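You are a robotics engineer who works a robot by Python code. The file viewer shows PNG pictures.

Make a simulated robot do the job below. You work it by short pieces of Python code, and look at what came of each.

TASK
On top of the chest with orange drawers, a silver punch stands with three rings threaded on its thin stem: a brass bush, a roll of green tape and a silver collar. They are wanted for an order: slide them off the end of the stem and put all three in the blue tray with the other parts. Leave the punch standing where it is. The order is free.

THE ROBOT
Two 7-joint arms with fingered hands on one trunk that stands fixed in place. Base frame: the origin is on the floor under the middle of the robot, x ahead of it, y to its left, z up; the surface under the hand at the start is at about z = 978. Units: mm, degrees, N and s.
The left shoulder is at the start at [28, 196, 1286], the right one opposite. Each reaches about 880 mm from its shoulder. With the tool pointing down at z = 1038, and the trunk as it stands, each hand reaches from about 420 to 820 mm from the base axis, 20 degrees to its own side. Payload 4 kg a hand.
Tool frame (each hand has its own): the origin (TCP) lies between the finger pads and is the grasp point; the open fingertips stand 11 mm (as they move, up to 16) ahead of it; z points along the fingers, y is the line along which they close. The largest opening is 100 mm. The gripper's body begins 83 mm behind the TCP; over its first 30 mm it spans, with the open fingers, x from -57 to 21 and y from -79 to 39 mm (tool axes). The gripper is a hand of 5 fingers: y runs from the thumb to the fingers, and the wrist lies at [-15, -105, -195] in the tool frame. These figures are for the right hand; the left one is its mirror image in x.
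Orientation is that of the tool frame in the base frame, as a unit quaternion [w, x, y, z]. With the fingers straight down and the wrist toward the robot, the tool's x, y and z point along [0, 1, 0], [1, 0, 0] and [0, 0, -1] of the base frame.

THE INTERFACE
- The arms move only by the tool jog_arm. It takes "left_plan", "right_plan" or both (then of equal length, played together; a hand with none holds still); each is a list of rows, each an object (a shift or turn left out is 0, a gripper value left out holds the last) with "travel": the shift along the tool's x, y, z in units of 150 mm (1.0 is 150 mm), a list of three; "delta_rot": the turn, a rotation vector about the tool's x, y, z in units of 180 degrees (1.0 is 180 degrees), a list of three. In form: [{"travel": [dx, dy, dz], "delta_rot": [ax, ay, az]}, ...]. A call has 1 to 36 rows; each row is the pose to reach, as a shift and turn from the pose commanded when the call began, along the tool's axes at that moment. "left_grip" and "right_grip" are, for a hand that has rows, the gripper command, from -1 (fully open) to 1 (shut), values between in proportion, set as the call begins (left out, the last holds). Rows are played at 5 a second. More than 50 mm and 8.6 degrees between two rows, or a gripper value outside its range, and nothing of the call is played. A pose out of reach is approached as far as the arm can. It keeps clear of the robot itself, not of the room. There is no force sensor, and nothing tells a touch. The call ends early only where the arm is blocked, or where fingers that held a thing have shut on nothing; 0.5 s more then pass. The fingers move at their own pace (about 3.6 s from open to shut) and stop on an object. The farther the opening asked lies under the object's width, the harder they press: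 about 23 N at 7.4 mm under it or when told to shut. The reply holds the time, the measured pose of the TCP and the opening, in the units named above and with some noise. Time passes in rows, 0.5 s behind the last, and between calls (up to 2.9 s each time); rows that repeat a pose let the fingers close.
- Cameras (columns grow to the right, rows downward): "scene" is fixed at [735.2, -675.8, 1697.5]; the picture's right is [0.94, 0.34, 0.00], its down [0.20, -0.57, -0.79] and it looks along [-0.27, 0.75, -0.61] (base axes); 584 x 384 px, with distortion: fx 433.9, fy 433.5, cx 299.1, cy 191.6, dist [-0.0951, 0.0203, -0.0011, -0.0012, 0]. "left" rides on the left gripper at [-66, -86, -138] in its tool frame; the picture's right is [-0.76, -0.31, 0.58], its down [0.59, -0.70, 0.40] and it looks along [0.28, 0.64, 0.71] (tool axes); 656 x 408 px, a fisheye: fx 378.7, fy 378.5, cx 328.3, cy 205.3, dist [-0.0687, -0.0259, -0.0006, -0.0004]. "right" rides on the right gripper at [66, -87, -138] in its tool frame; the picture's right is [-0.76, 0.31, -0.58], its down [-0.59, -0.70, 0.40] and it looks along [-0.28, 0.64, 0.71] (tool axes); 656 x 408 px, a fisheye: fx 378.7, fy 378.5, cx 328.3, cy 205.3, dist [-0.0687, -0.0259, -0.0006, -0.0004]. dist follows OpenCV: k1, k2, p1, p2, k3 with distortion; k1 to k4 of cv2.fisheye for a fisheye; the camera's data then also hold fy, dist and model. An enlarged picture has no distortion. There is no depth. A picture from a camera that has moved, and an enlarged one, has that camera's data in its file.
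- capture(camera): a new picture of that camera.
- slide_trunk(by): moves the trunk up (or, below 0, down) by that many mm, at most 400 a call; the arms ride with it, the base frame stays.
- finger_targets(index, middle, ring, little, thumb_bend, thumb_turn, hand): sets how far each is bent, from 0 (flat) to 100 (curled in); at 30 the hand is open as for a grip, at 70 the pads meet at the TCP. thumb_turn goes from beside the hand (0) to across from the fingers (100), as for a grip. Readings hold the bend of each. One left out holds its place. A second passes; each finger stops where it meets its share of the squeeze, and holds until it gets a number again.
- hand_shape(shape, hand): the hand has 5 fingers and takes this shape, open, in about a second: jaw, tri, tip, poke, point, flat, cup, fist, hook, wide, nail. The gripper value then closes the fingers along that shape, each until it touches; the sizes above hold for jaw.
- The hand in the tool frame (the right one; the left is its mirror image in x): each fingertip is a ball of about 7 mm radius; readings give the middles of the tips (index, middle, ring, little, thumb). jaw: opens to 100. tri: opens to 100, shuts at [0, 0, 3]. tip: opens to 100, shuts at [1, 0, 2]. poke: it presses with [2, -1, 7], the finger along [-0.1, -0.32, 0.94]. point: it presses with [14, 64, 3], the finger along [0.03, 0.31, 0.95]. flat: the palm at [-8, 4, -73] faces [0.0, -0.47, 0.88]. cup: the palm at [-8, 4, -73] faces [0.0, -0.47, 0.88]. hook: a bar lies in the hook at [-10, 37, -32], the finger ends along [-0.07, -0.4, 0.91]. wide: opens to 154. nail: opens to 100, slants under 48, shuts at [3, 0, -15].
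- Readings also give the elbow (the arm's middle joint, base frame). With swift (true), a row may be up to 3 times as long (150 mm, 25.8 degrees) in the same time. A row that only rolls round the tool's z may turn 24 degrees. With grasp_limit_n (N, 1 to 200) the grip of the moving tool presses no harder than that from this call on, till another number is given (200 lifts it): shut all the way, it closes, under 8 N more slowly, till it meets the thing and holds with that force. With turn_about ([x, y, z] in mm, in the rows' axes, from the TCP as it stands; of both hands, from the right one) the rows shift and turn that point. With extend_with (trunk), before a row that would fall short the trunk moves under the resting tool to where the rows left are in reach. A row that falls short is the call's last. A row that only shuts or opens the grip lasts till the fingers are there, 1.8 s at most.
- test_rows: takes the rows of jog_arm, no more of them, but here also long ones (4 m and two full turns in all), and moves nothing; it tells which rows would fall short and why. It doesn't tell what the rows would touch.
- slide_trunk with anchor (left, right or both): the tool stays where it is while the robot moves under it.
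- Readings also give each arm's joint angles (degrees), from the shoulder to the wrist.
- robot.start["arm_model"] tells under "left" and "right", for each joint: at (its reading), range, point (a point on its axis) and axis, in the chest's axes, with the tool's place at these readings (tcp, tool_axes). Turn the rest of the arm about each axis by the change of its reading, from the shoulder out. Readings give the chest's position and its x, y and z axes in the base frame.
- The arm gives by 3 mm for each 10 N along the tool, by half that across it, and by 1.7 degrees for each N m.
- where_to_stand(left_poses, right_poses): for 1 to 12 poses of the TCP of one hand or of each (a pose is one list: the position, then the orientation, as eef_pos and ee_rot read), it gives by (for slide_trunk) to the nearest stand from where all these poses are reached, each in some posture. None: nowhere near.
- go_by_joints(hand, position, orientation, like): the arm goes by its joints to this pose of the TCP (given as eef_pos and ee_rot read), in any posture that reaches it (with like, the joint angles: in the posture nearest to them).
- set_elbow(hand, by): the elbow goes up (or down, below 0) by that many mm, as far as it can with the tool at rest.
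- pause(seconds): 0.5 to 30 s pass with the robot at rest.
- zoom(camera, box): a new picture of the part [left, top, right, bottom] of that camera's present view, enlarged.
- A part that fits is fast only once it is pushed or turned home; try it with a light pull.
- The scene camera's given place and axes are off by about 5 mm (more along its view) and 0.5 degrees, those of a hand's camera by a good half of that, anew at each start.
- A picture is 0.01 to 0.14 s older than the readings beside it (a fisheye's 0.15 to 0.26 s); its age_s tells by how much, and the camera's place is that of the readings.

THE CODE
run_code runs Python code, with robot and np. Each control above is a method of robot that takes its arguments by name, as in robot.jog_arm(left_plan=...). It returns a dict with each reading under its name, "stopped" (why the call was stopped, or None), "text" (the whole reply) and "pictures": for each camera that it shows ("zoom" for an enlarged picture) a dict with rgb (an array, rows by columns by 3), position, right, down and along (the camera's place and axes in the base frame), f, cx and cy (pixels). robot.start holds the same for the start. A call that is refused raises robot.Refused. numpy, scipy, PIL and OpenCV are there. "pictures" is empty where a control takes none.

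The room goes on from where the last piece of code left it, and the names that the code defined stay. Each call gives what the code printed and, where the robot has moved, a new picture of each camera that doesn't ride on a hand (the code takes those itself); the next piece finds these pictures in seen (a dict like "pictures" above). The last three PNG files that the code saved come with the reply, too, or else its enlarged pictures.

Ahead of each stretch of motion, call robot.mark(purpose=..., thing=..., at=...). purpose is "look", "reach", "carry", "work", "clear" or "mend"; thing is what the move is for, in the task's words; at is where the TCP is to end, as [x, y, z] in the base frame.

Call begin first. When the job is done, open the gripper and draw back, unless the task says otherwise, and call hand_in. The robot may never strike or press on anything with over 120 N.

Request:
begin()

```text
The code runs in /workdir/runs/start0.
time: 0.0
left_eef_pos: [495.3, 304.6, 1328.1]
left_ee_rot: [-0.001, 0.707, 0.707, -0.001]
left_gripper_width: 99.6
left_shape: jaw
left_bend: [30.0, 30.0, 30.0, 30.0, 30.0, 98.0]
left_fingertips: [[-5.8, 55.1, -0.2], [10.9, 56.6, 4.3], [28.1, 57.7, -0.5], [43.1, 53.6, -20.8], [0.2, -58.3, 2.9]]
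left_joint angles: [80.0, 51.0, -27.9, 105.1, 65.6, -115.2, 32.6]
left_elbow: [257.5, 455.8, 1267.9]
right_eef_pos: [469.5, -123.2, 1273.7]
right_ee_rot: [0.0, 0.707, 0.707, -0.001]
right_gripper_width: 99.9
right_shape: jaw
right_bend: [30.0, 30.0, 30.0, 30.0, 30.0, 98.0]
right_fingertips: [[5.5, 55.2, 0.0], [-10.9, 56.6, 4.3], [-28.2, 56.5, 0.2], [-42.9, 53.7, -21.0], [-0.5, -57.9, 2.6]]
right_joint angles: [92.8, 41.5, -57.1, 119.0, -110.0, 108.3, -113.4]
right_elbow: [296.9, -403.8, 1311.5]
trunk travel left (down, up): [-483.0, 264.0]
chest position: [7.9, 0.4, 1286.3]
chest axes: [[0.9997, -0.0004, -0.0258], [0.0004, 1.0, -0.0001], [0.0258, 0.0001, 0.9997]]
at 0 s; pictures: scene
```

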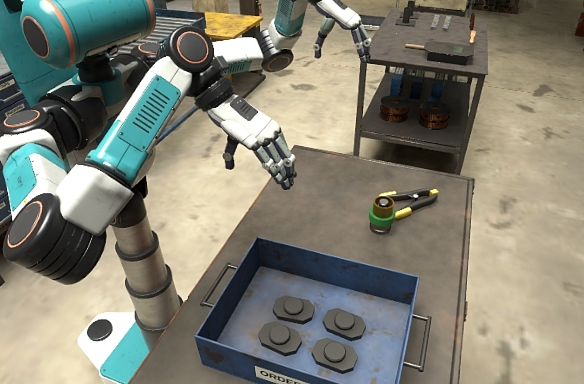

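```python
print(robot.start.keys())
print(robot.start['arm_model'])
from PIL import Image
r=robot.zoom(camera='scene',box=[345,175,445,245])
p=r['pictures']['zoom']; print({k:v for k,v in p.items() if k!='rgb'}, p['rgb'].shape)
Image.fromarray(p['rgb']).save('z1.png')
z1=p
for c in ['left','right']:
    r=robot.capture(camera=c); p=r['pictures'][c]; Image.fromarray(p['rgb']).save(c+'.png'); print({k:v for k,v in p.items() if k!='rgb'})
```

```text
dict_keys(['stopped', 'text', 'time', 'left_eef_pos', 'left_ee_rot', 'left_gripper_width', 'left_shape', 'left_bend', 'left_fingertips', 'left_joint angles', 'left_elbow', 'right_eef_pos', 'right_ee_rot', 'right_gripper_width', 'right_shape', 'right_bend', 'right_fingertips', 'right_joint angles', 'right_elbow', 'trunk travel left (down, up)', 'chest position', 'chest axes', 'pictures', 'arm_model'])
{'left': {'at': [79.96, 50.97, -27.88, 105.14, 65.63, -115.17, 32.58], 'range': [[-66.0, 170.0], [-23.0, 147.0], [-147.0, 147.0], [2.0, 144.0], [-164.0, 164.0], [-115.0, 115.0], [-172.0, 172.0]], 'point': [[19.5, 125.1, 0.3], [19.5, 196.1, 0.3], [83.4, 276.1, -11.0], [247.9, 453.8, -12.7], [303.8, 424.8, 72.4], [375.3, 319.9, 246.4], [409.5, 319.9, 203.4]], 'axis': [[0.0, -1.0, -0.0001], [0.1739, -0.0001, 0.9848], [-0.6201, -0.7768, 0.1095], [0.5948, -0.5566, -0.58], [-0.3318, 0.4872, -0.8078], [-0.4215, -0.8426, -0.3351], [-0.6228, 0.0004, 0.7824]], 'slides': [False, False, False, False, False, False, False], 'tcp': [485.6, 304.8, 54.3], 'tool_axes': [[0.0003, 1.0, -0.0003], [0.9996, -0.0003, 0.0265], [0.0265, -0.0003, -0.9996]]}, 'right': {'at': [92.78, 41.48, -57.1, 118.98, -110.02, 108.32, -113.37], 'range': [[-66.0, 170.0], [-23.0, 147.0], [-147.0, 147.0], [2.0, 144.0], [-164.0, 164.0], [-115.0, 115.0], [-172.0, 172.0]], 'point':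 [[19.5, -125.3, 0.3], [19.5, -196.3, 0.3], [96.6, -264.5, 4.0], [292.4, -404.5, 30.2], [330.3, -324.5, 88.3], [351.8, -136.8, 191.8], [386.0, -136.9, 148.7]], 'axis': [[0.0, -1.0, -0.0001], [0.0489, 0.0001, -0.9988], [0.7482, -0.6624, 0.0366], [-0.4004, -0.4069, 0.821], [0.1001, 0.8712, 0.4807], [-0.7187, 0.3974, -0.5705], [0.6217, -0.0001, -0.7833]], 'slides': [False, False, False, False, False, False, False], 'tcp': [461.9, -121.8, -0.4], 'tool_axes': [[0.0007, 1.0, 0.0004], [0.9997, -0.0007, 0.0251], [0.0251, 0.0004, -0.9997]]}}
{'position': array([ 735.2, -675.8, 1697.5]), 'right': array([0.9418, 0.3362, 0.    ]), 'down': array([ 0.2046, -0.573 , -0.7936]), 'along': array([-0.2668,  0.7474, -0.6085]), 'f': 2353.2, 'cx': -233.9, 'cy': 91.0, 'age_s': 0.016} (385, 584, 3)
{'position': array([ 407.6,  238.2, 1465.8]), 'right': array([-0.3081, -0.7572, -0.576 ]), 'down': array([-0.7021,  0.5895, -0.3995]), 'along': array([ 0.642 ,  0.2813, -0.7133]), 'f': 378.7, 'cx': 328.3, 'cy': 205.3, 'fy': 378.5, 'dist': array([-0.0687, -0.0259, -0.0006, -0.0004]), 'model': 'fisheye', 'age_s': 0.204}
{'position': array([ 384.2,  -55.1, 1412.2]), 'right': array([ 0.3074, -0.7566,  0.5771]), 'down': array([-0.7039, -0.5889, -0.3972]), 'along': array([ 0.6404, -0.2842, -0.7136]), 'f': 378.7, 'cx': 328.3, 'cy': 205.3, 'fy': 378.5, 'dist': array([-0.0687, -0.0259, -0.0006, -0.0004]), 'model': 'fisheye', 'age_s': 0.198}
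at 0 s; pictures: z1.png, left.png, right.png
```

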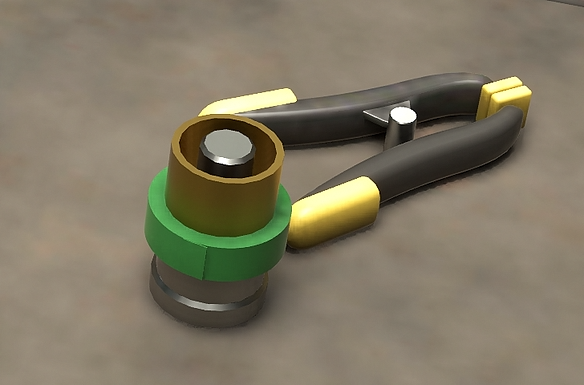

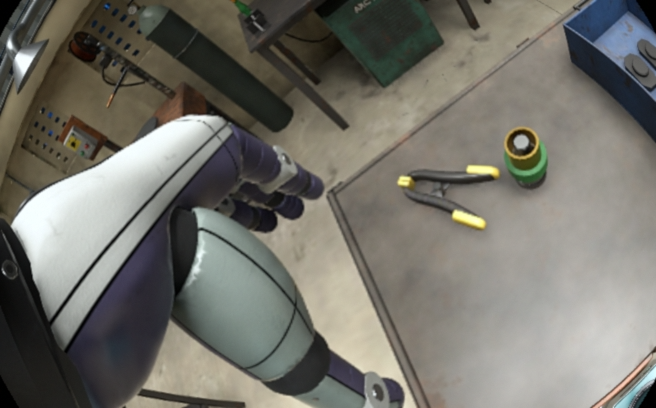

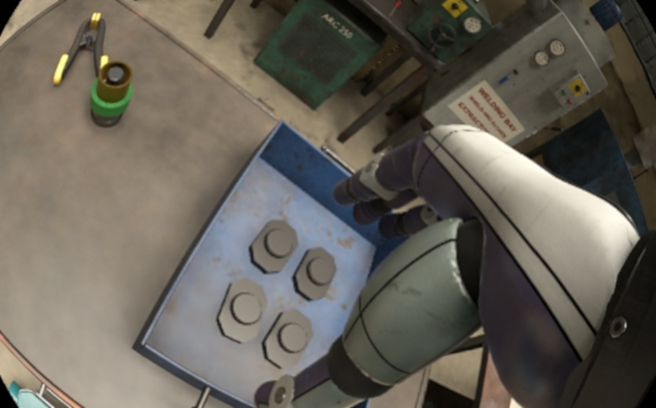

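```python
def zm(cam,box,name):
    r=robot.zoom(camera=cam,box=box); p=r['pictures']['zoom']; 
    im=Image.fromarray(p['rgb']); im=im.resize((im.width*2,im.height*2),Image.LANCZOS); im.save(name+'.png'); print(name,{k:v for k,v in p.items() if k!='rgb'},p['rgb'].shape); return p
zs=zm('scene',[348,192,416,237],'zs')
zl=zm('left',[466,120,586,195],'zl')
zr=zm('right',[52,55,172,130],'zr')
```

```text
zs {'position': array([ 735.2, -675.8, 1697.5]), 'right': array([0.9418, 0.3362, 0.    ]), 'down': array([ 0.2046, -0.573 , -0.7936]), 'along': array([-0.2668,  0.7474, -0.6085]), 'f': 3668.9, 'cx': -414.0, 'cy': -3.4, 'age_s': 0.016} (385, 584, 3)
zl {'position': array([ 407.6,  238.2, 1465.8]), 'right': array([-0.3081, -0.7572, -0.576 ]), 'down': array([-0.7021,  0.5895, -0.3995]), 'along': array([ 0.642 ,  0.2813, -0.7133]), 'f': 1301.7, 'cx': -500.9, 'cy': 538.1, 'age_s': 0.204} (656, 656, 3)
zr {'position': array([ 384.2,  -55.1, 1412.2]), 'right': array([ 0.3074, -0.7566,  0.5771]), 'down': array([-0.7039, -0.5889, -0.3972]), 'along': array([ 0.6404, -0.2842, -0.7136]), 'f': 1019.7, 'cx': 1117.3, 'cy': 743.1, 'age_s': 0.198} (656, 656, 3)
at 0 s; pictures: zs.png, zl.png, zr.png
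```

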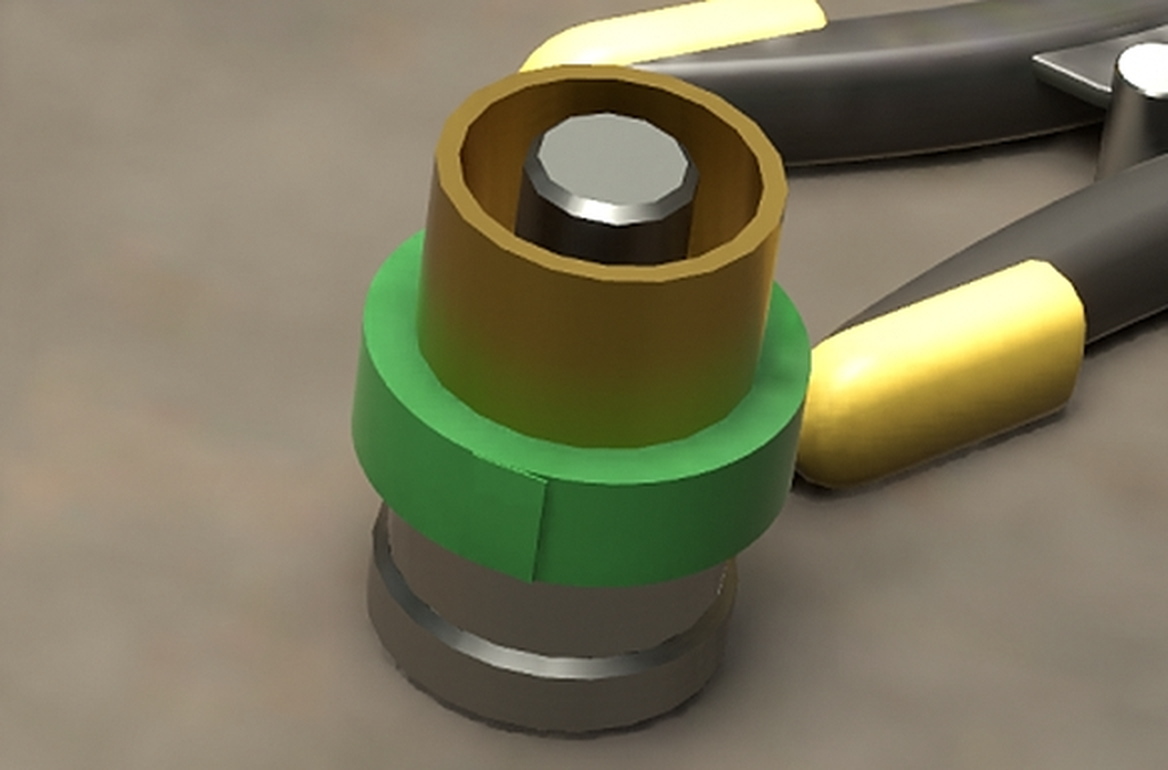

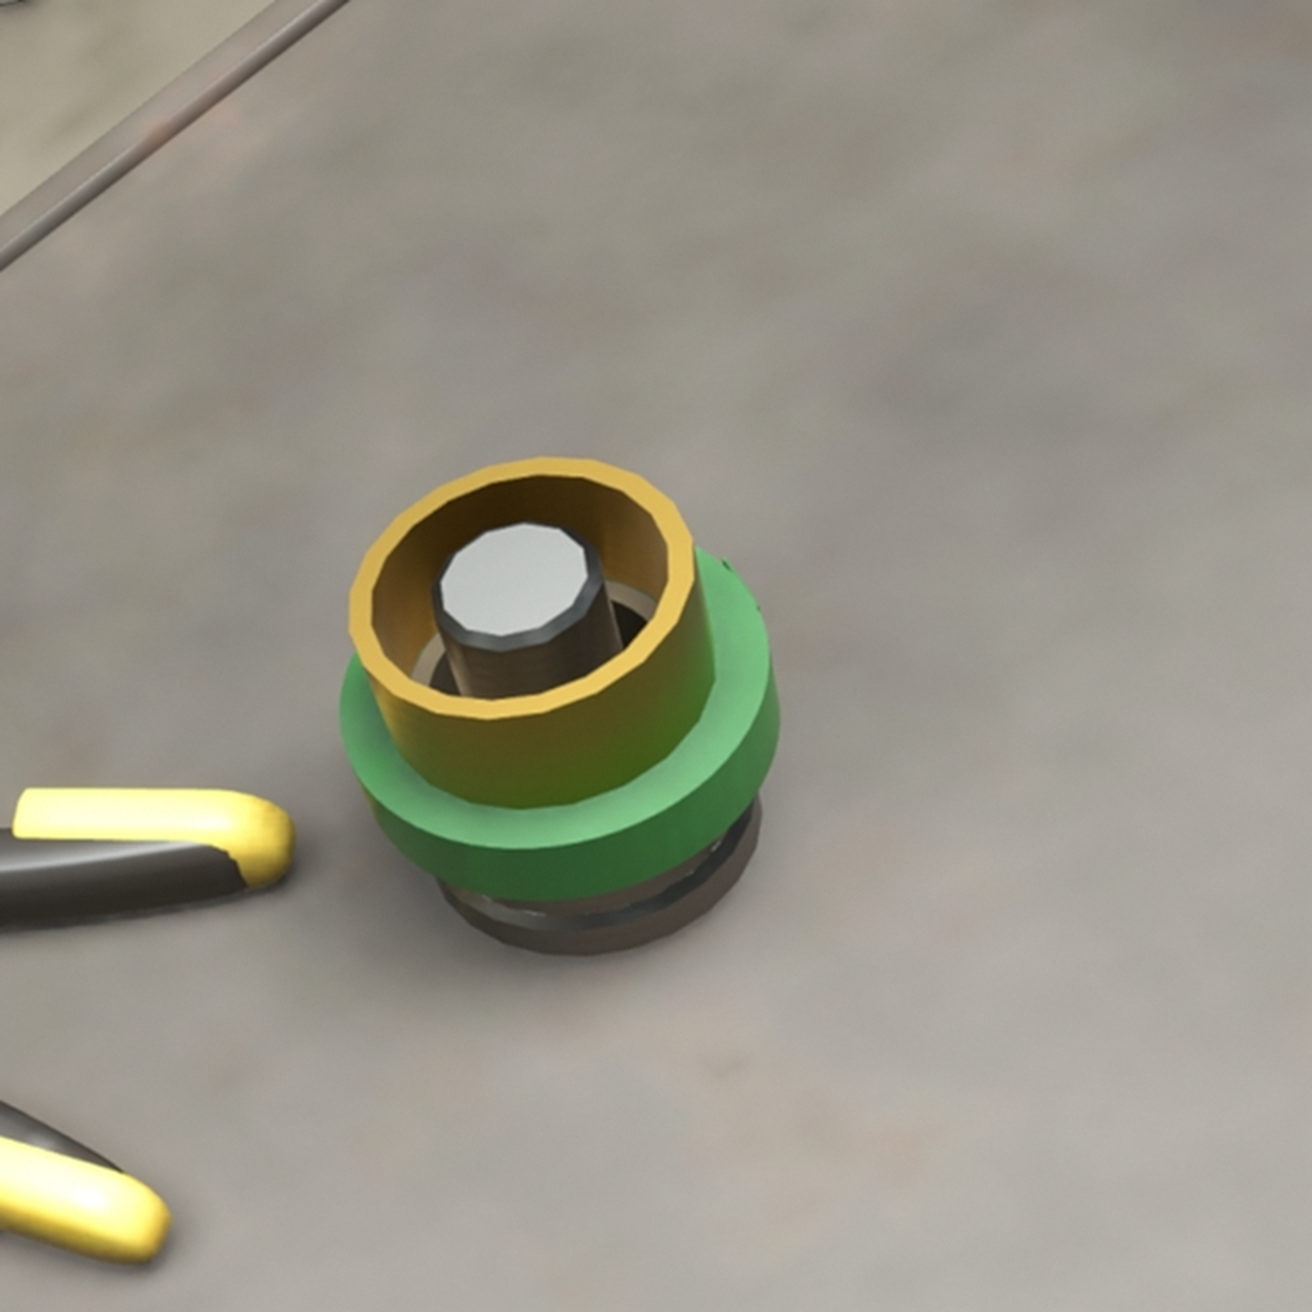

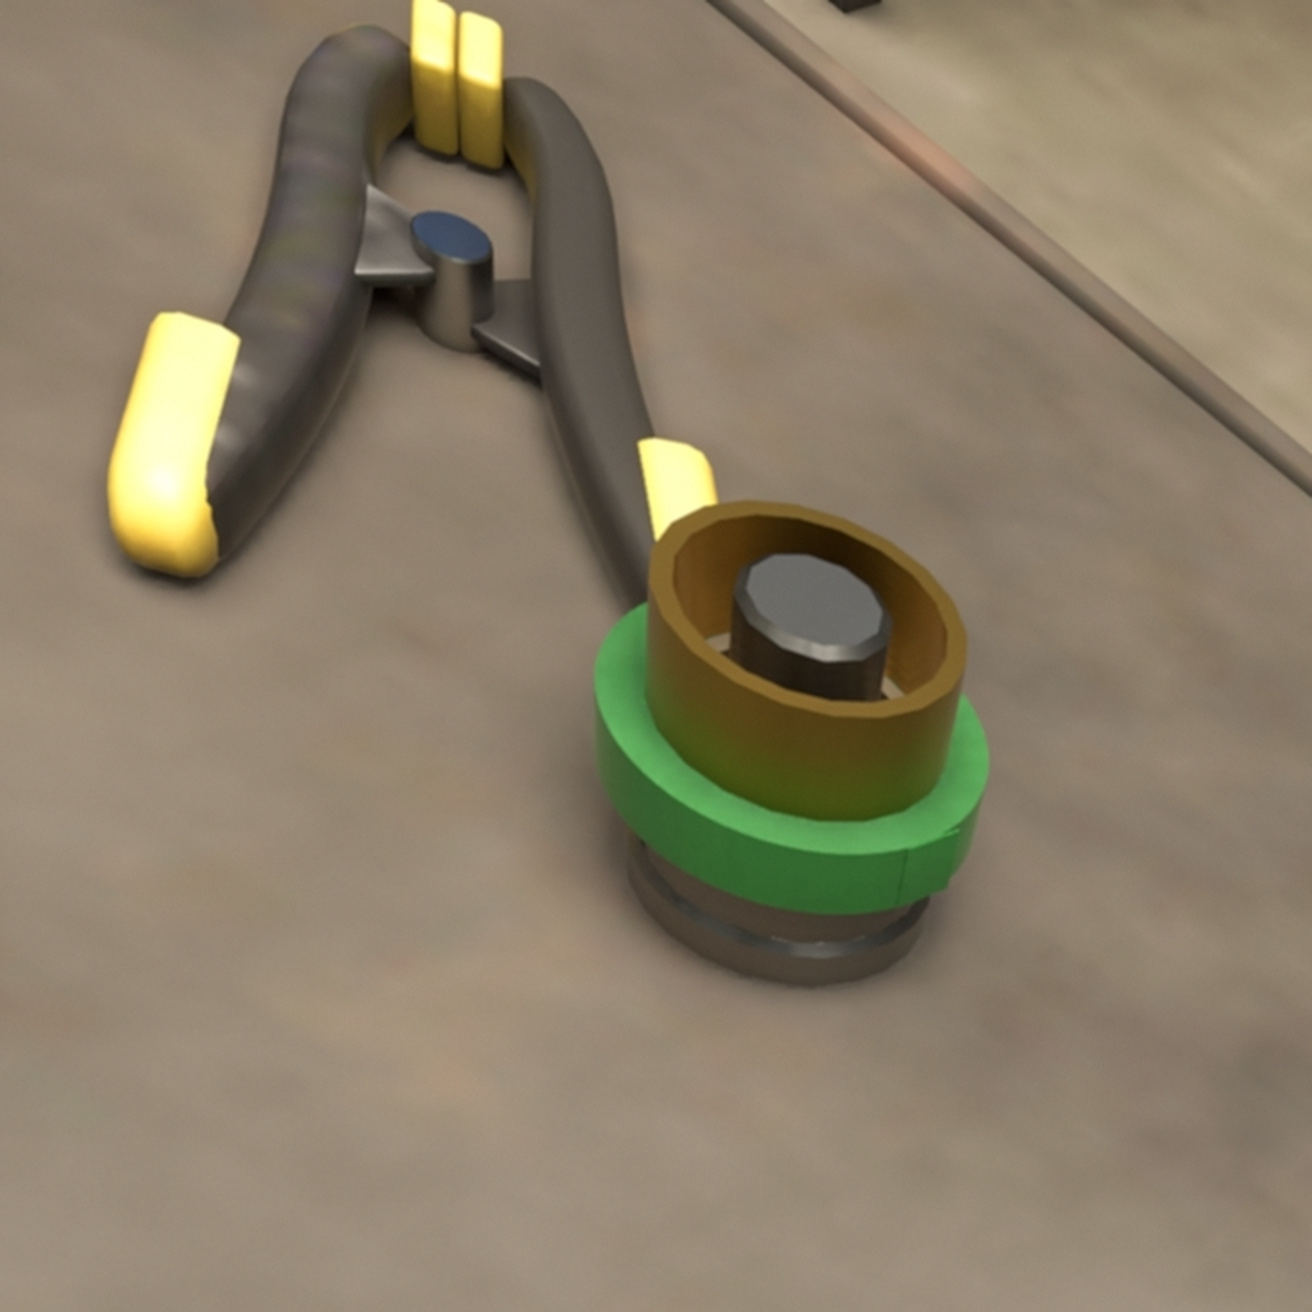

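```python
import cv2
from scipy.optimize import least_squares
from scipy.spatial.transform import Rotation as Rot
def ray(p,u,v):
    if 'dist' in p and p.get('dist') is not None:
        K=np.array([[p['f'],0,p['cx']],[0,p.get('fy',p['f']),p['cy']],[0,0,1.]])
        pt=np.array([[[u,v]]],float)
        if p.get('model')=='fisheye': x,y=cv2.fisheye.undistortPoints(pt,K,np.array(p['dist'],float))[0,0]
        else: x,y=cv2.undistortPoints(pt,K,np.array(p['dist'],float))[0,0]
    else:
        x=(u-p['cx'])/p['f']; y=(v-p['cy'])/p['f']
    d=np.array(p['along'])+x*np.array(p['right'])+y*np.array(p['down'])
    return np.array(p['position'],float), d/np.linalg.norm(d)
def proj(p,X):
    X=np.atleast_2d(X)-p['position']
    x=X@p['right']; y=X@p['down']; z=X@p['along']
    if p.get('dist') is not None:
        K=np.array([[p['f'],0,p['cx']],[0,p.get('fy',p['f']),p['cy']],[0,0,1.]])
        P=np.stack([x,y,z],1)
        if p.get('model')=='fisheye': return cv2.fisheye.projectPoints(P[None],np.zeros(3),np.zeros(3),K,np.array(p['dist'],float))[0][0]
        return cv2.projectPoints(P,np.zeros(3),np.zeros(3),K,np.array(p['dist'],float))[0][:,0]
    return np.stack([p['cx']+p['f']*x/z,p['cy']+p['f']*y/z],1)
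def tri(rs):
    A=np.zeros((3,3));b=np.zeros(3)
    for o,d in rs:
        M=np.eye(3)-np.outer(d,d);A+=M;b+=M@o
    X=np.linalg.solve(A,b)
    return X,[round(float(np.linalg.norm(np.cross(X-o,d))),1) for o,d in rs]
def onz(p,u,v,z):
    o,d=ray(p,u,v); return o+d*(z-o[2])/d[2]
h=lambda u,v:((u+.5)/2-.5,(v+.5)/2-.5)
print(tri([ray(zs,*h(612,158)),ray(zl,*h(514,579)),ray(zr,*h(812,599))]))
print(tri([ray(zl,*h(514,579)),ray(zr,*h(812,599))]))
print(tri([ray(zs,*h(612,158)),ray(zr,*h(812,599))]))
print(tri([ray(zs,*h(612,158)),ray(zl,*h(514,579))]))
# bush top centre
print(tri([ray(zs,*h(611,173)),ray(zl,*h(521,588)),ray(zr,*h(807,609))]))
# pin of clamp
print(tri([ray(z1,403,115),ray(zr,*h(452,236))]))
```

```text
(array([ 654.48362917,  128.04047246, 1066.50216679]), [3.3, 2.3, 1.6])
(array([ 651.22083269,  127.0853272 , 1068.56722464]), [0.2, 0.2])
(array([ 656.14976957,  131.07391444, 1064.2054572 ]), [1.8, 1.8])
(array([ 655.16494478,  127.39428493, 1067.25508939]), [2.7, 2.7])
(array([ 654.21808378,  128.03360001, 1063.88609208]), [3.7, 2.7, 2.0])
(array([ 723.24051053,  257.04644604, 1003.82699114]), [2.4, 2.4])
at 0 s; pictures: none, as the robot has not moved
```

```python
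S={'stem':[(538,153),(687,164),(612,113),(600,202)],
'btop':[(436,158),(787,190),(595,65),(635,281),(520,250),(740,255)],
'bin':[(460,160),(762,190),(600,80),(635,266)],
'bbot':[(420,345),(600,447),(750,395),(510,428),(690,438)],
'ttop':[(362,325),(600,484),(811,355),(470,450),(740,452),(400,250)],
'tbot':[(353,430),(590,587),(790,495),(530,580),(400,515),(720,562)],
'cbot':[(390,545),(570,657),(720,600),(470,632),(650,648)],
'fch':[(373,550),(560,678),(733,600),(460,653),(650,668)],
'fbot':[(370,620),(550,733),(720,662),(450,712),(640,722)]}
L={'stem':[(441,595),(587,565),(527,523),(503,635)],
'btop':[(350,610),(693,555),(560,457),(480,718),(420,495),(620,680)],
'bin':[(372,610),(668,555),(555,476),(490,700)],
'bbot':[(400,752),(520,807),(715,675),(640,775)],
'ttop':[(341,710),(520,848),(772,655),(400,812),(690,780)],
'tbot':[(370,810),(530,901),(779,730),(700,845),(440,880)],
'fbot':[(445,895),(580,954),(760,835),(690,920)]}
Rr={'stem':[(744,585),(881,615),(795,554),(826,646)],
'btop':[(649,570),(966,645),(760,501),(860,717),(720,672),(890,545)],
'bin':[(672,575),(946,645),(765,516),(860,702)],
'bbot':[(647,700),(840,820),(940,782),(730,787)],
'ttop':[(594,680),(840,854),(988,770),(700,812),(940,838)],
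'tbot':[(598,750),(840,914),(700,869),(920,899)],
'fbot':[(630,880),(810,985),(920,940),(700,953)]}
keys=list(S)
def circ_res(p,pts,c,r,off):
    out=[]
    for u,v in pts:
        u,v=h(u,v)
        X=onz(p,u+off[0],v+off[1],c[2]); out.append(np.hypot(*(X-c)[:2])-r)
    return out
def res(x):
    cx,cy=x[:2]; offs={'s':x[2:4],'l':np.array([x[4],x[5]]),'r':x[6:8]}
    out=[]
    zz=dict(zip(keys,x[8:8+len(keys)])); rr=dict(zip(keys,x[8+len(keys):]))
    for k in keys:
        for p,D,o in((zs,S,'s'),(zl,L,'l'),(zr,Rr,'r')):
            if k in D: out+=circ_res(p,D[k],np.array([cx,cy,zz[k]]),rr[k],offs[o])
    out+=[3*(rr['btop']-rr['bbot']),3*(rr['ttop']-rr['tbot']),3*(rr['fch']-rr['fbot']),3*(zz['bbot']-zz['ttop']),3*(zz['btop']-zz['bin'])]
    out+=list(offs['s']/zs['f']/0.011*.3)+list(offs['l']/zl['f']/0.009*.3)+list(offs['r']/zr['f']/0.011*.3)
    return out
x0=np.r_[652,127,np.zeros(6),[1068,1065,1065,1030,1030,1015,995,992,978],[10,22,20,22,30,30,22,25,25]]
s=least_squares(res,x0); print(s.x[:8].round(1), np.std(s.fun))
for i,k in enumerate(keys): print(k,s.x[8+i].round(1),s.x[8+len(keys)+i].round(1))
sc=robot.start['pictures']['scene']; print({k:v for k,v in sc.items() if k!='rgb'})
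zt=zm('scene',[185,215,440,383],'zt')
zt2=zm('right',[125,110,415,400],'zt2')
```

```text
[652.4 126.1 -21.9  10.8   2.8   2.9   2.7   7.1] 0.3813820315318635
stem 1064.8 10.1
btop 1062.7 23.6
bin 1062.6 20.4
bbot 1032.9 23.7
ttop 1032.9 30.9
tbot 1013.9 30.9
cbot 994.5 24.3
fch 991.7 25.8
fbot 981.0 25.8
{'position': array([ 735.2, -675.8, 1697.5]), 'right': array([0.9418, 0.3362, 0.    ]), 'down': array([ 0.2046, -0.573 , -0.7936]), 'along': array([-0.2668,  0.7474, -0.6085]), 'f': 433.9, 'cx': 299.1, 'cy': 191.6, 'fy': 433.5, 'dist': array([-0.0951,  0.0203, -0.0011, -0.0012,  0.    ]), 'model': 'radial', 'age_s': 0.016}
zt {'position': array([ 735.2, -675.8, 1697.5]), 'right': array([0.9418, 0.3362, 0.    ]), 'down': array([ 0.2046, -0.573 , -0.7936]), 'along': array([-0.2668,  0.7474, -0.6085]), 'f': 958.8, 'cx': 260.4, 'cy': -51.9, 'age_s': 0.016} (385, 584, 3)
zt2 {'position': array([ 384.2,  -55.1, 1412.2]), 'right': array([ 0.3074, -0.7566,  0.5771]), 'down': array([-0.7039, -0.5889, -0.3972]), 'along': array([ 0.6404, -0.2842, -0.7136]), 'f': 664.1, 'cx': 479.0, 'cy': 197.1, 'age_s': 0.198} (656, 656, 3)
at 0 s; pictures: zt.png, zt2.png
```

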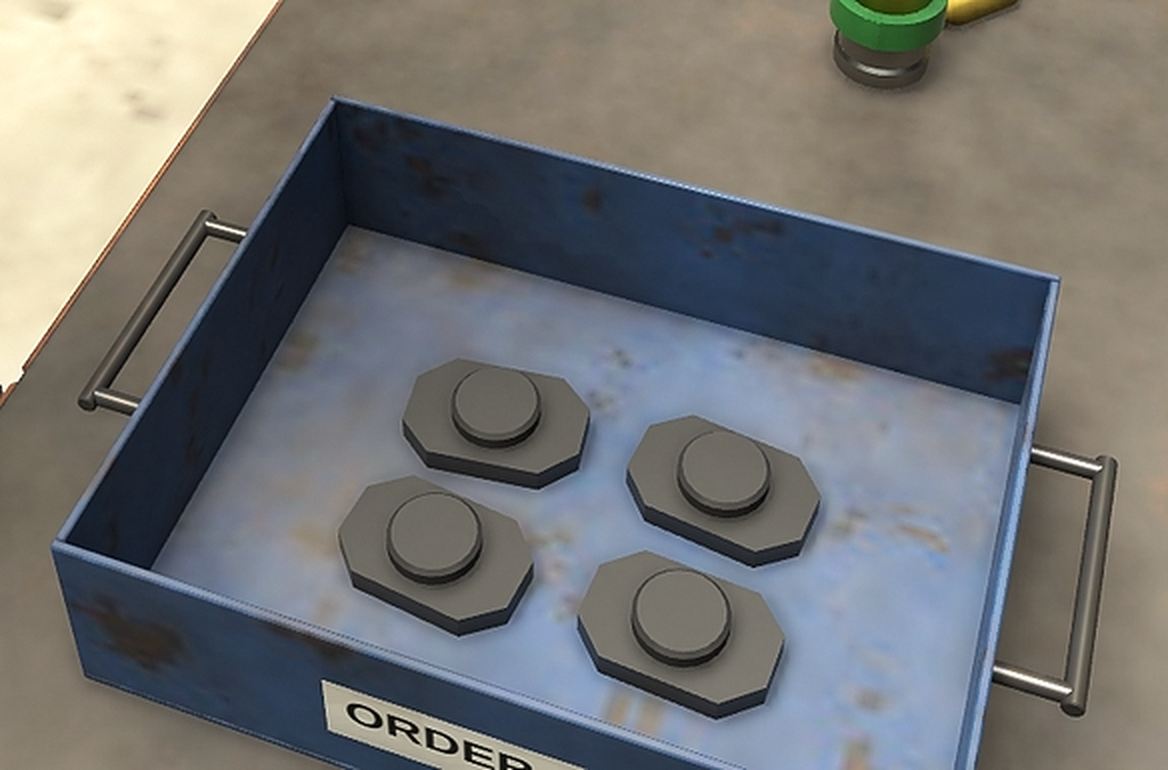

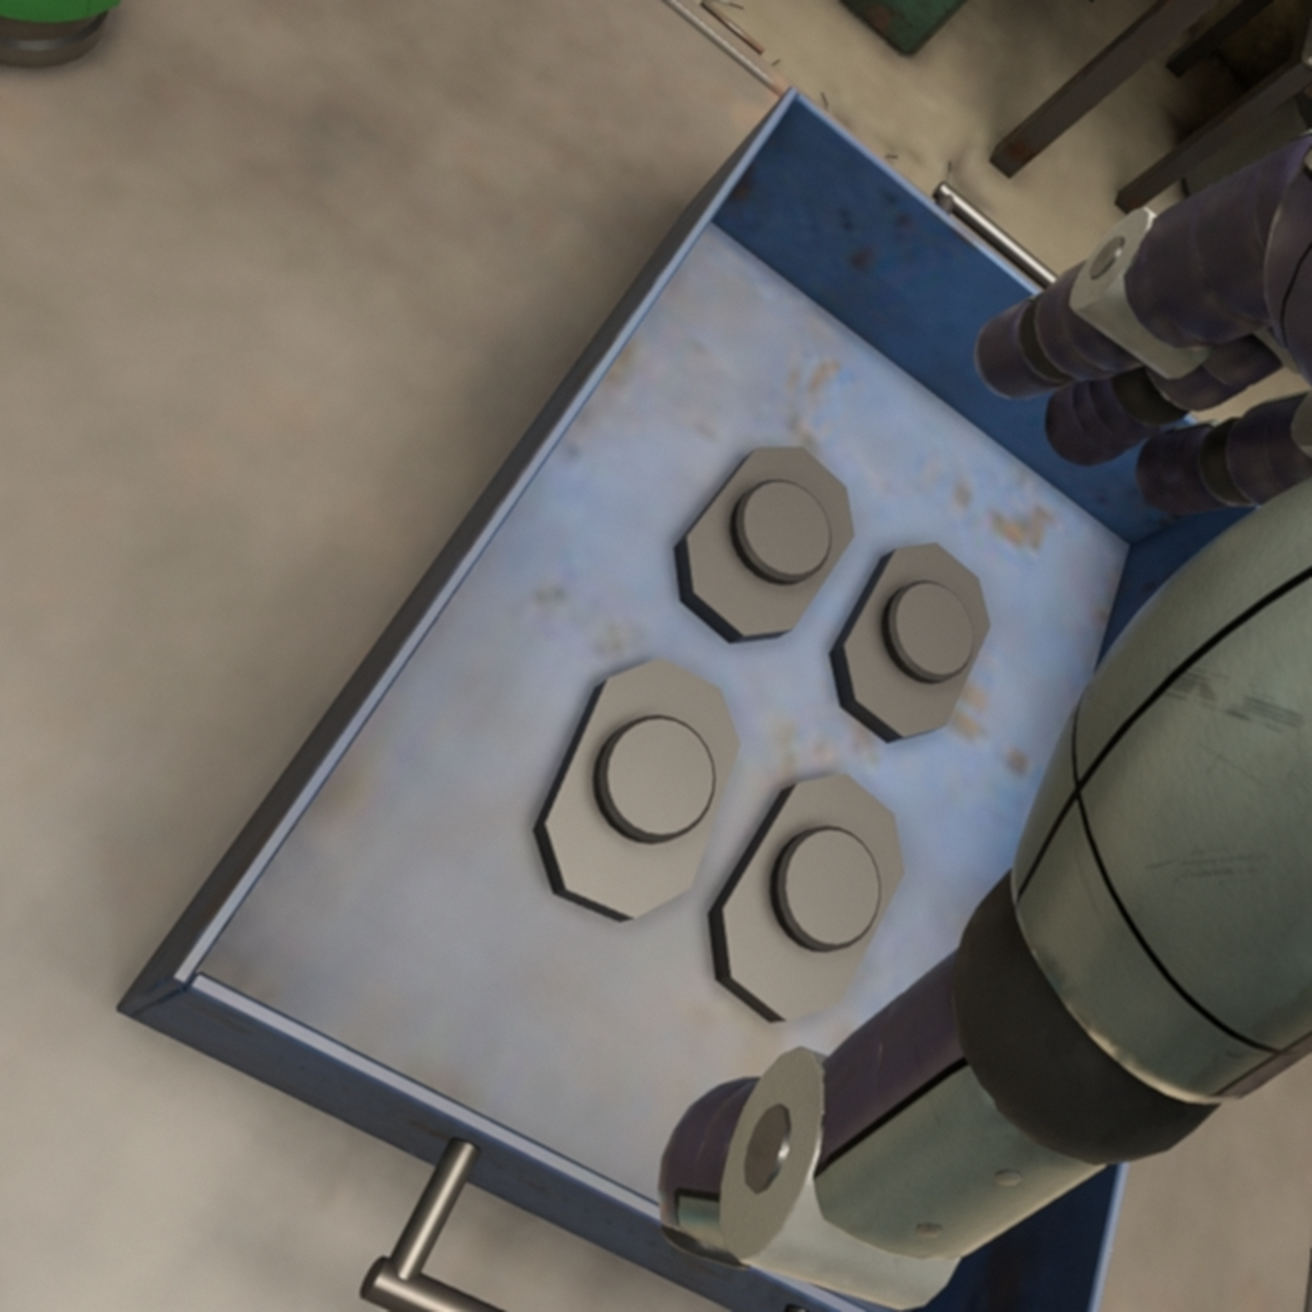

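```python
for n,a,b in [('rim near-left',(335,99),(186,982)),('rim far-left',(1058,279),(792,90)),('p1',(496,402),(660,776)),('p2',(723,468),(787,527)),('p3',(434,530),(832,886)),('p4',(681,611),(933,628))]:
    print(n,tri([ray(zt,*h(*a)),ray(zt2,*h(*b))]))
print('rim near-right',onz(zt,*h(55,545),1063))
print('floor near-left',onz(zt,*h(349,224),982), 'far-left', onz(zt2,*h(712,222),982),'far-right',onz(zt2,*h(1130,541),982))
for n,pts in [('p1',[(660,658),(605,682),(544,825),(563,889),(632,919),(688,893),(740,745),(722,688)]),('p2',[(753,450),(685,540),(691,595),(742,637),(787,633),(854,537),(847,488),(803,447)]),('p3',[(792,785),(720,913),(731,983),(783,1020),(903,870),(890,810),(840,773)]),('p4',[(890,550),(838,650),(852,707),(896,738),(940,729),(990,622),(977,573),(935,543)])]:
    print(n,[onz(zt2,*h(*q),990)[:2].round().tolist() for q in pts])
# clamp
print('clamp',[onz(zl,*h(*q),990).round().tolist() for q in [(295,840),(250,800),(250,880),(20,810),(170,1225),(0,1170)]])
print('clamp',[onz(zr,*h(*q),990).round().tolist() for q in [(170,560),(450,120)]])
```

```text
rim near-left (array([ 428.0299234 ,  -83.33462926, 1069.46950491]), [2.0, 2.0])
rim far-left (array([ 764.85613436,  -80.90226144, 1067.92514758]), [2.0, 2.0])
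p1 (array([ 542.93268055, -174.98163067, 1004.34231281]), [1.6, 1.6])
p2 (array([ 646.67627036, -175.12180202, 1004.80881853]), [1.4, 1.4])
p3 (array([ 541.42995985, -245.29105052, 1005.59349811]), [1.6, 1.6])
p4 (array([ 648.01502349, -246.01070362, 1004.24334989]), [1.6, 1.6])
rim near-right [ 426.45618831 -334.28740016 1063.        ]
floor near-left [430.80396939 -80.09834416 982.        ] far-left [761.71549467 -92.69683136 982.        ] far-right [ 763.82407097 -336.56836348  982.        ]
p1 [[582.0, -161.0], [564.0, -148.0], [515.0, -154.0], [501.0, -169.0], [504.0, -193.0], [519.0, -206.0], [571.0, -201.0], [585.0, -186.0]]
p2 [[675.0, -154.0], [625.0, -148.0], [608.0, -160.0], [606.0, -184.0], [617.0, -199.0], [669.0, -207.0], [686.0, -195.0], [690.0, -171.0]]
p3 [[569.0, -225.0], [519.0, -219.0], [502.0, -233.0], [500.0, -255.0], [564.0, -277.0], [581.0, -264.0], [583.0, -240.0]]
p4 [[674.0, -223.0], [623.0, -220.0], [607.0, -234.0], [606.0, -256.0], [620.0, -272.0], [674.0, -277.0], [690.0, -263.0], [690.0, -240.0]]
clamp [[680.0, 164.0, 990.0], [693.0, 165.0, 990.0], [679.0, 175.0, 990.0], [722.0, 198.0, 990.0], [629.0, 226.0, 990.0], [657.0, 244.0, 990.0]]
clamp [[629.0, 228.0, 990.0], [758.0, 287.0, 990.0]]
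at 0 s; pictures: none, as the robot has not moved
```

```python
R0=np.array([[0,1,0],[1,0,0],[0,0,-1.]]).T
def Ryaw(a): return Rot.from_euler('z',a,degrees=True).as_matrix()@R0
def q2R(q): return Rot.from_quat([q[1],q[2],q[3],q[0]]).as_matrix()
cmd={'p':np.array(robot.start['right_eef_pos'],float),'R':q2R(robot.start['right_ee_rot'])}
def rows_for(poses):
    out=[]
    for p,R in poses:
        t=cmd['R'].T@(np.array(p)-cmd['p'])/150
        rv=Rot.from_matrix(cmd['R'].T@R).as_rotvec()/np.pi
        out.append({'travel':t.tolist(),'delta_rot':rv.tolist()})
    return out
P=[([652,128,1110],R0),([652,128,1010],R0),([652,128,1115],R0),([690,-117,1115],R0),([690,-117,1000],R0),([690,-117,1115],R0),([500,-117,1115],R0),([500,-117,995],R0)]
print(robot.test_rows(right_plan=rows_for(P))['text'])
```

```text
every row is in reach
right fingertips at the last pose, as now bent (base frame): [[556.0, -109.0, 995.0], [558.0, -126.0, 991.0], [558.0, -143.0, 995.0], [554.0, -158.0, 1016.0], [443.0, -115.0, 992.0]]
at 0 s; pictures: scene
```

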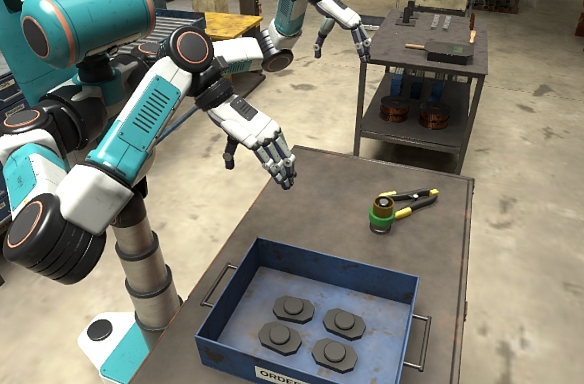

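```python
from scipy.spatial.transform import Slerp
from scipy.interpolate import CubicSpline
def show(r):
    print('t',r['time'],'stopped',r['stopped']); 
    for k in ['right_eef_pos','right_ee_rot','right_gripper_width','right_bend','right_fingertips','right_joint angles']: print(' ',k,r[k])
def play(poses,w=None,**kw):
    global last
    a=dict(right_plan=rows_for(poses),**kw)
    if w is not None: a['right_grip']=float(1-w/50)
    r=robot.jog_arm(**a); last=r
    if r['stopped']:
        print(r['text']); cmd['p']=np.array(r['right_eef_pos'],float); cmd['R']=q2R(r['right_ee_rot'])
    else:
        cmd['p']=np.array(poses[-1][0],float); cmd['R']=poses[-1][1]
    show(r); return r
def path(way,R=None,step=35,blend=30,n=None):
    # polyline with rounded corners, eased in and out
    pts=[cmd['p']]+[np.array(w,float) for w in way]
    dense=[pts[0]]
    for i in range(1,len(pts)-1):
        a,b,c=pts[i-1],pts[i],pts[i+1]
        l1=np.linalg.norm(b-a); l2=np.linalg.norm(c-b); 
        s=b+(a-b)/l1*min(blend,l1/2); e=b+(c-b)/l2*min(blend,l2/2)
        for t in np.linspace(0,1,12): dense.append((1-t)**2*s+2*t*(1-t)*b+t*t*e)
    dense.append(pts[-1]); dense=np.array(dense)
    sl=np.r_[0,np.cumsum(np.linalg.norm(np.diff(dense,axis=0),axis=1))]
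    if n is None: n=max(2,int(np.ceil(sl[-1]*1.35/step)))
    t=np.arange(1,n+1)/n; u=.3*t+.7*(3*t*t-2*t**3)
    R=cmd['R'] if R is None else R
    sp=Slerp([0,1],Rot.from_matrix([cmd['R'],R]))
    return [(np.array([np.interp(x*sl[-1],sl,dense[:,k]) for k in range(3)]),sp(min(x,1)).as_matrix()) for x in u]
robot.mark(purpose='reach',thing='brass bush',at=[652,128.5,1052])
r=robot.hand_shape(shape='tri',hand='right'); show(r)
r=play(path([[652,128.5,1135],[652,128.5,1095]],R0,step=42),w=74)
def cap(cam,name):
    p=robot.capture(camera=cam)['pictures'][cam]; im=Image.fromarray(p['rgb']); im.resize((im.width*2,im.height*2),Image.LANCZOS).save(name+'.png'); return p
c1=cap('right','c1')
def zat(cam,X,half,name,base=None):
    p=base or robot.capture(camera=cam)['pictures'][cam]
    u,v=proj(p,np.array(X,float))[0]
    hv=half*(0.66 if cam=='scene' else 1)
    H,W=p['rgb'].shape[:2]
    return zm(cam,[int(max(0,u-half)),int(max(0,v-hv)),int(min(W,u+half)),int(min(H,v+hv))],name)
a1=zat('right',[652,126,1050],100,'a1')
b1=zat('left',[652,126,1070],65,'b1')
```

```text
t 0.9 stopped None
  right_eef_pos [469.5, -123.2, 1273.6]
  right_ee_rot [0.0, 0.707, 0.707, -0.001]
  right_gripper_width 99.9
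  right_bend [31.0, 30.0, 90.0, 92.0, 29.0, 98.0]
  right_fingertips [[9.1, 55.2, 0.1], [-9.7, 57.5, 3.3], [-23.3, -14.5, -35.8], [-35.4, -13.5, -42.0], [-0.5, -57.9, 2.6]]
  right_joint angles [92.8, 41.5, -57.1, 119.0, -110.0, 108.3, -113.4]
t 4.2 stopped None
  right_eef_pos [652.6, 130.5, 1094.9]
  right_ee_rot [0.0, 0.707, 0.707, 0.0]
  right_gripper_width 69.9
  right_bend [42.0, 40.0, 94.0, 96.0, 41.0, 99.0]
  right_fingertips [[9.0, 43.6, 2.5], [-8.7, 43.5, 3.8], [-24.3, -17.2, -41.2], [-32.8, -15.7, -48.4], [-0.3, -45.0, 2.5]]
  right_joint angles [90.2, -3.1, -86.3, 58.3, -126.1, 75.4, -115.0]
a1 {'position': array([ 566.2,  197.2, 1235.8]), 'right': array([ 0.3055, -0.7568,  0.578 ]), 'down': array([-0.7037, -0.5883, -0.3983]), 'along': array([ 0.6414, -0.2851, -0.7123]), 'f': 1007.8, 'cx': 492.7, 'cy': 6.6, 'age_s': 0.198} (656, 656, 3)
b1 {'position': array([ 409.2,  238.9, 1465.2]), 'right': array([-0.3075, -0.7562, -0.5775]), 'down': array([-0.702 ,  0.59  , -0.3988]), 'along': array([ 0.6424,  0.2829, -0.7123]), 'f': 1119.2, 'cx': -402.6, 'cy': 594.1, 'age_s': 0.204} (656, 656, 3)
at 4 s; pictures: scene, c1.png, a1.png, b1.png
```

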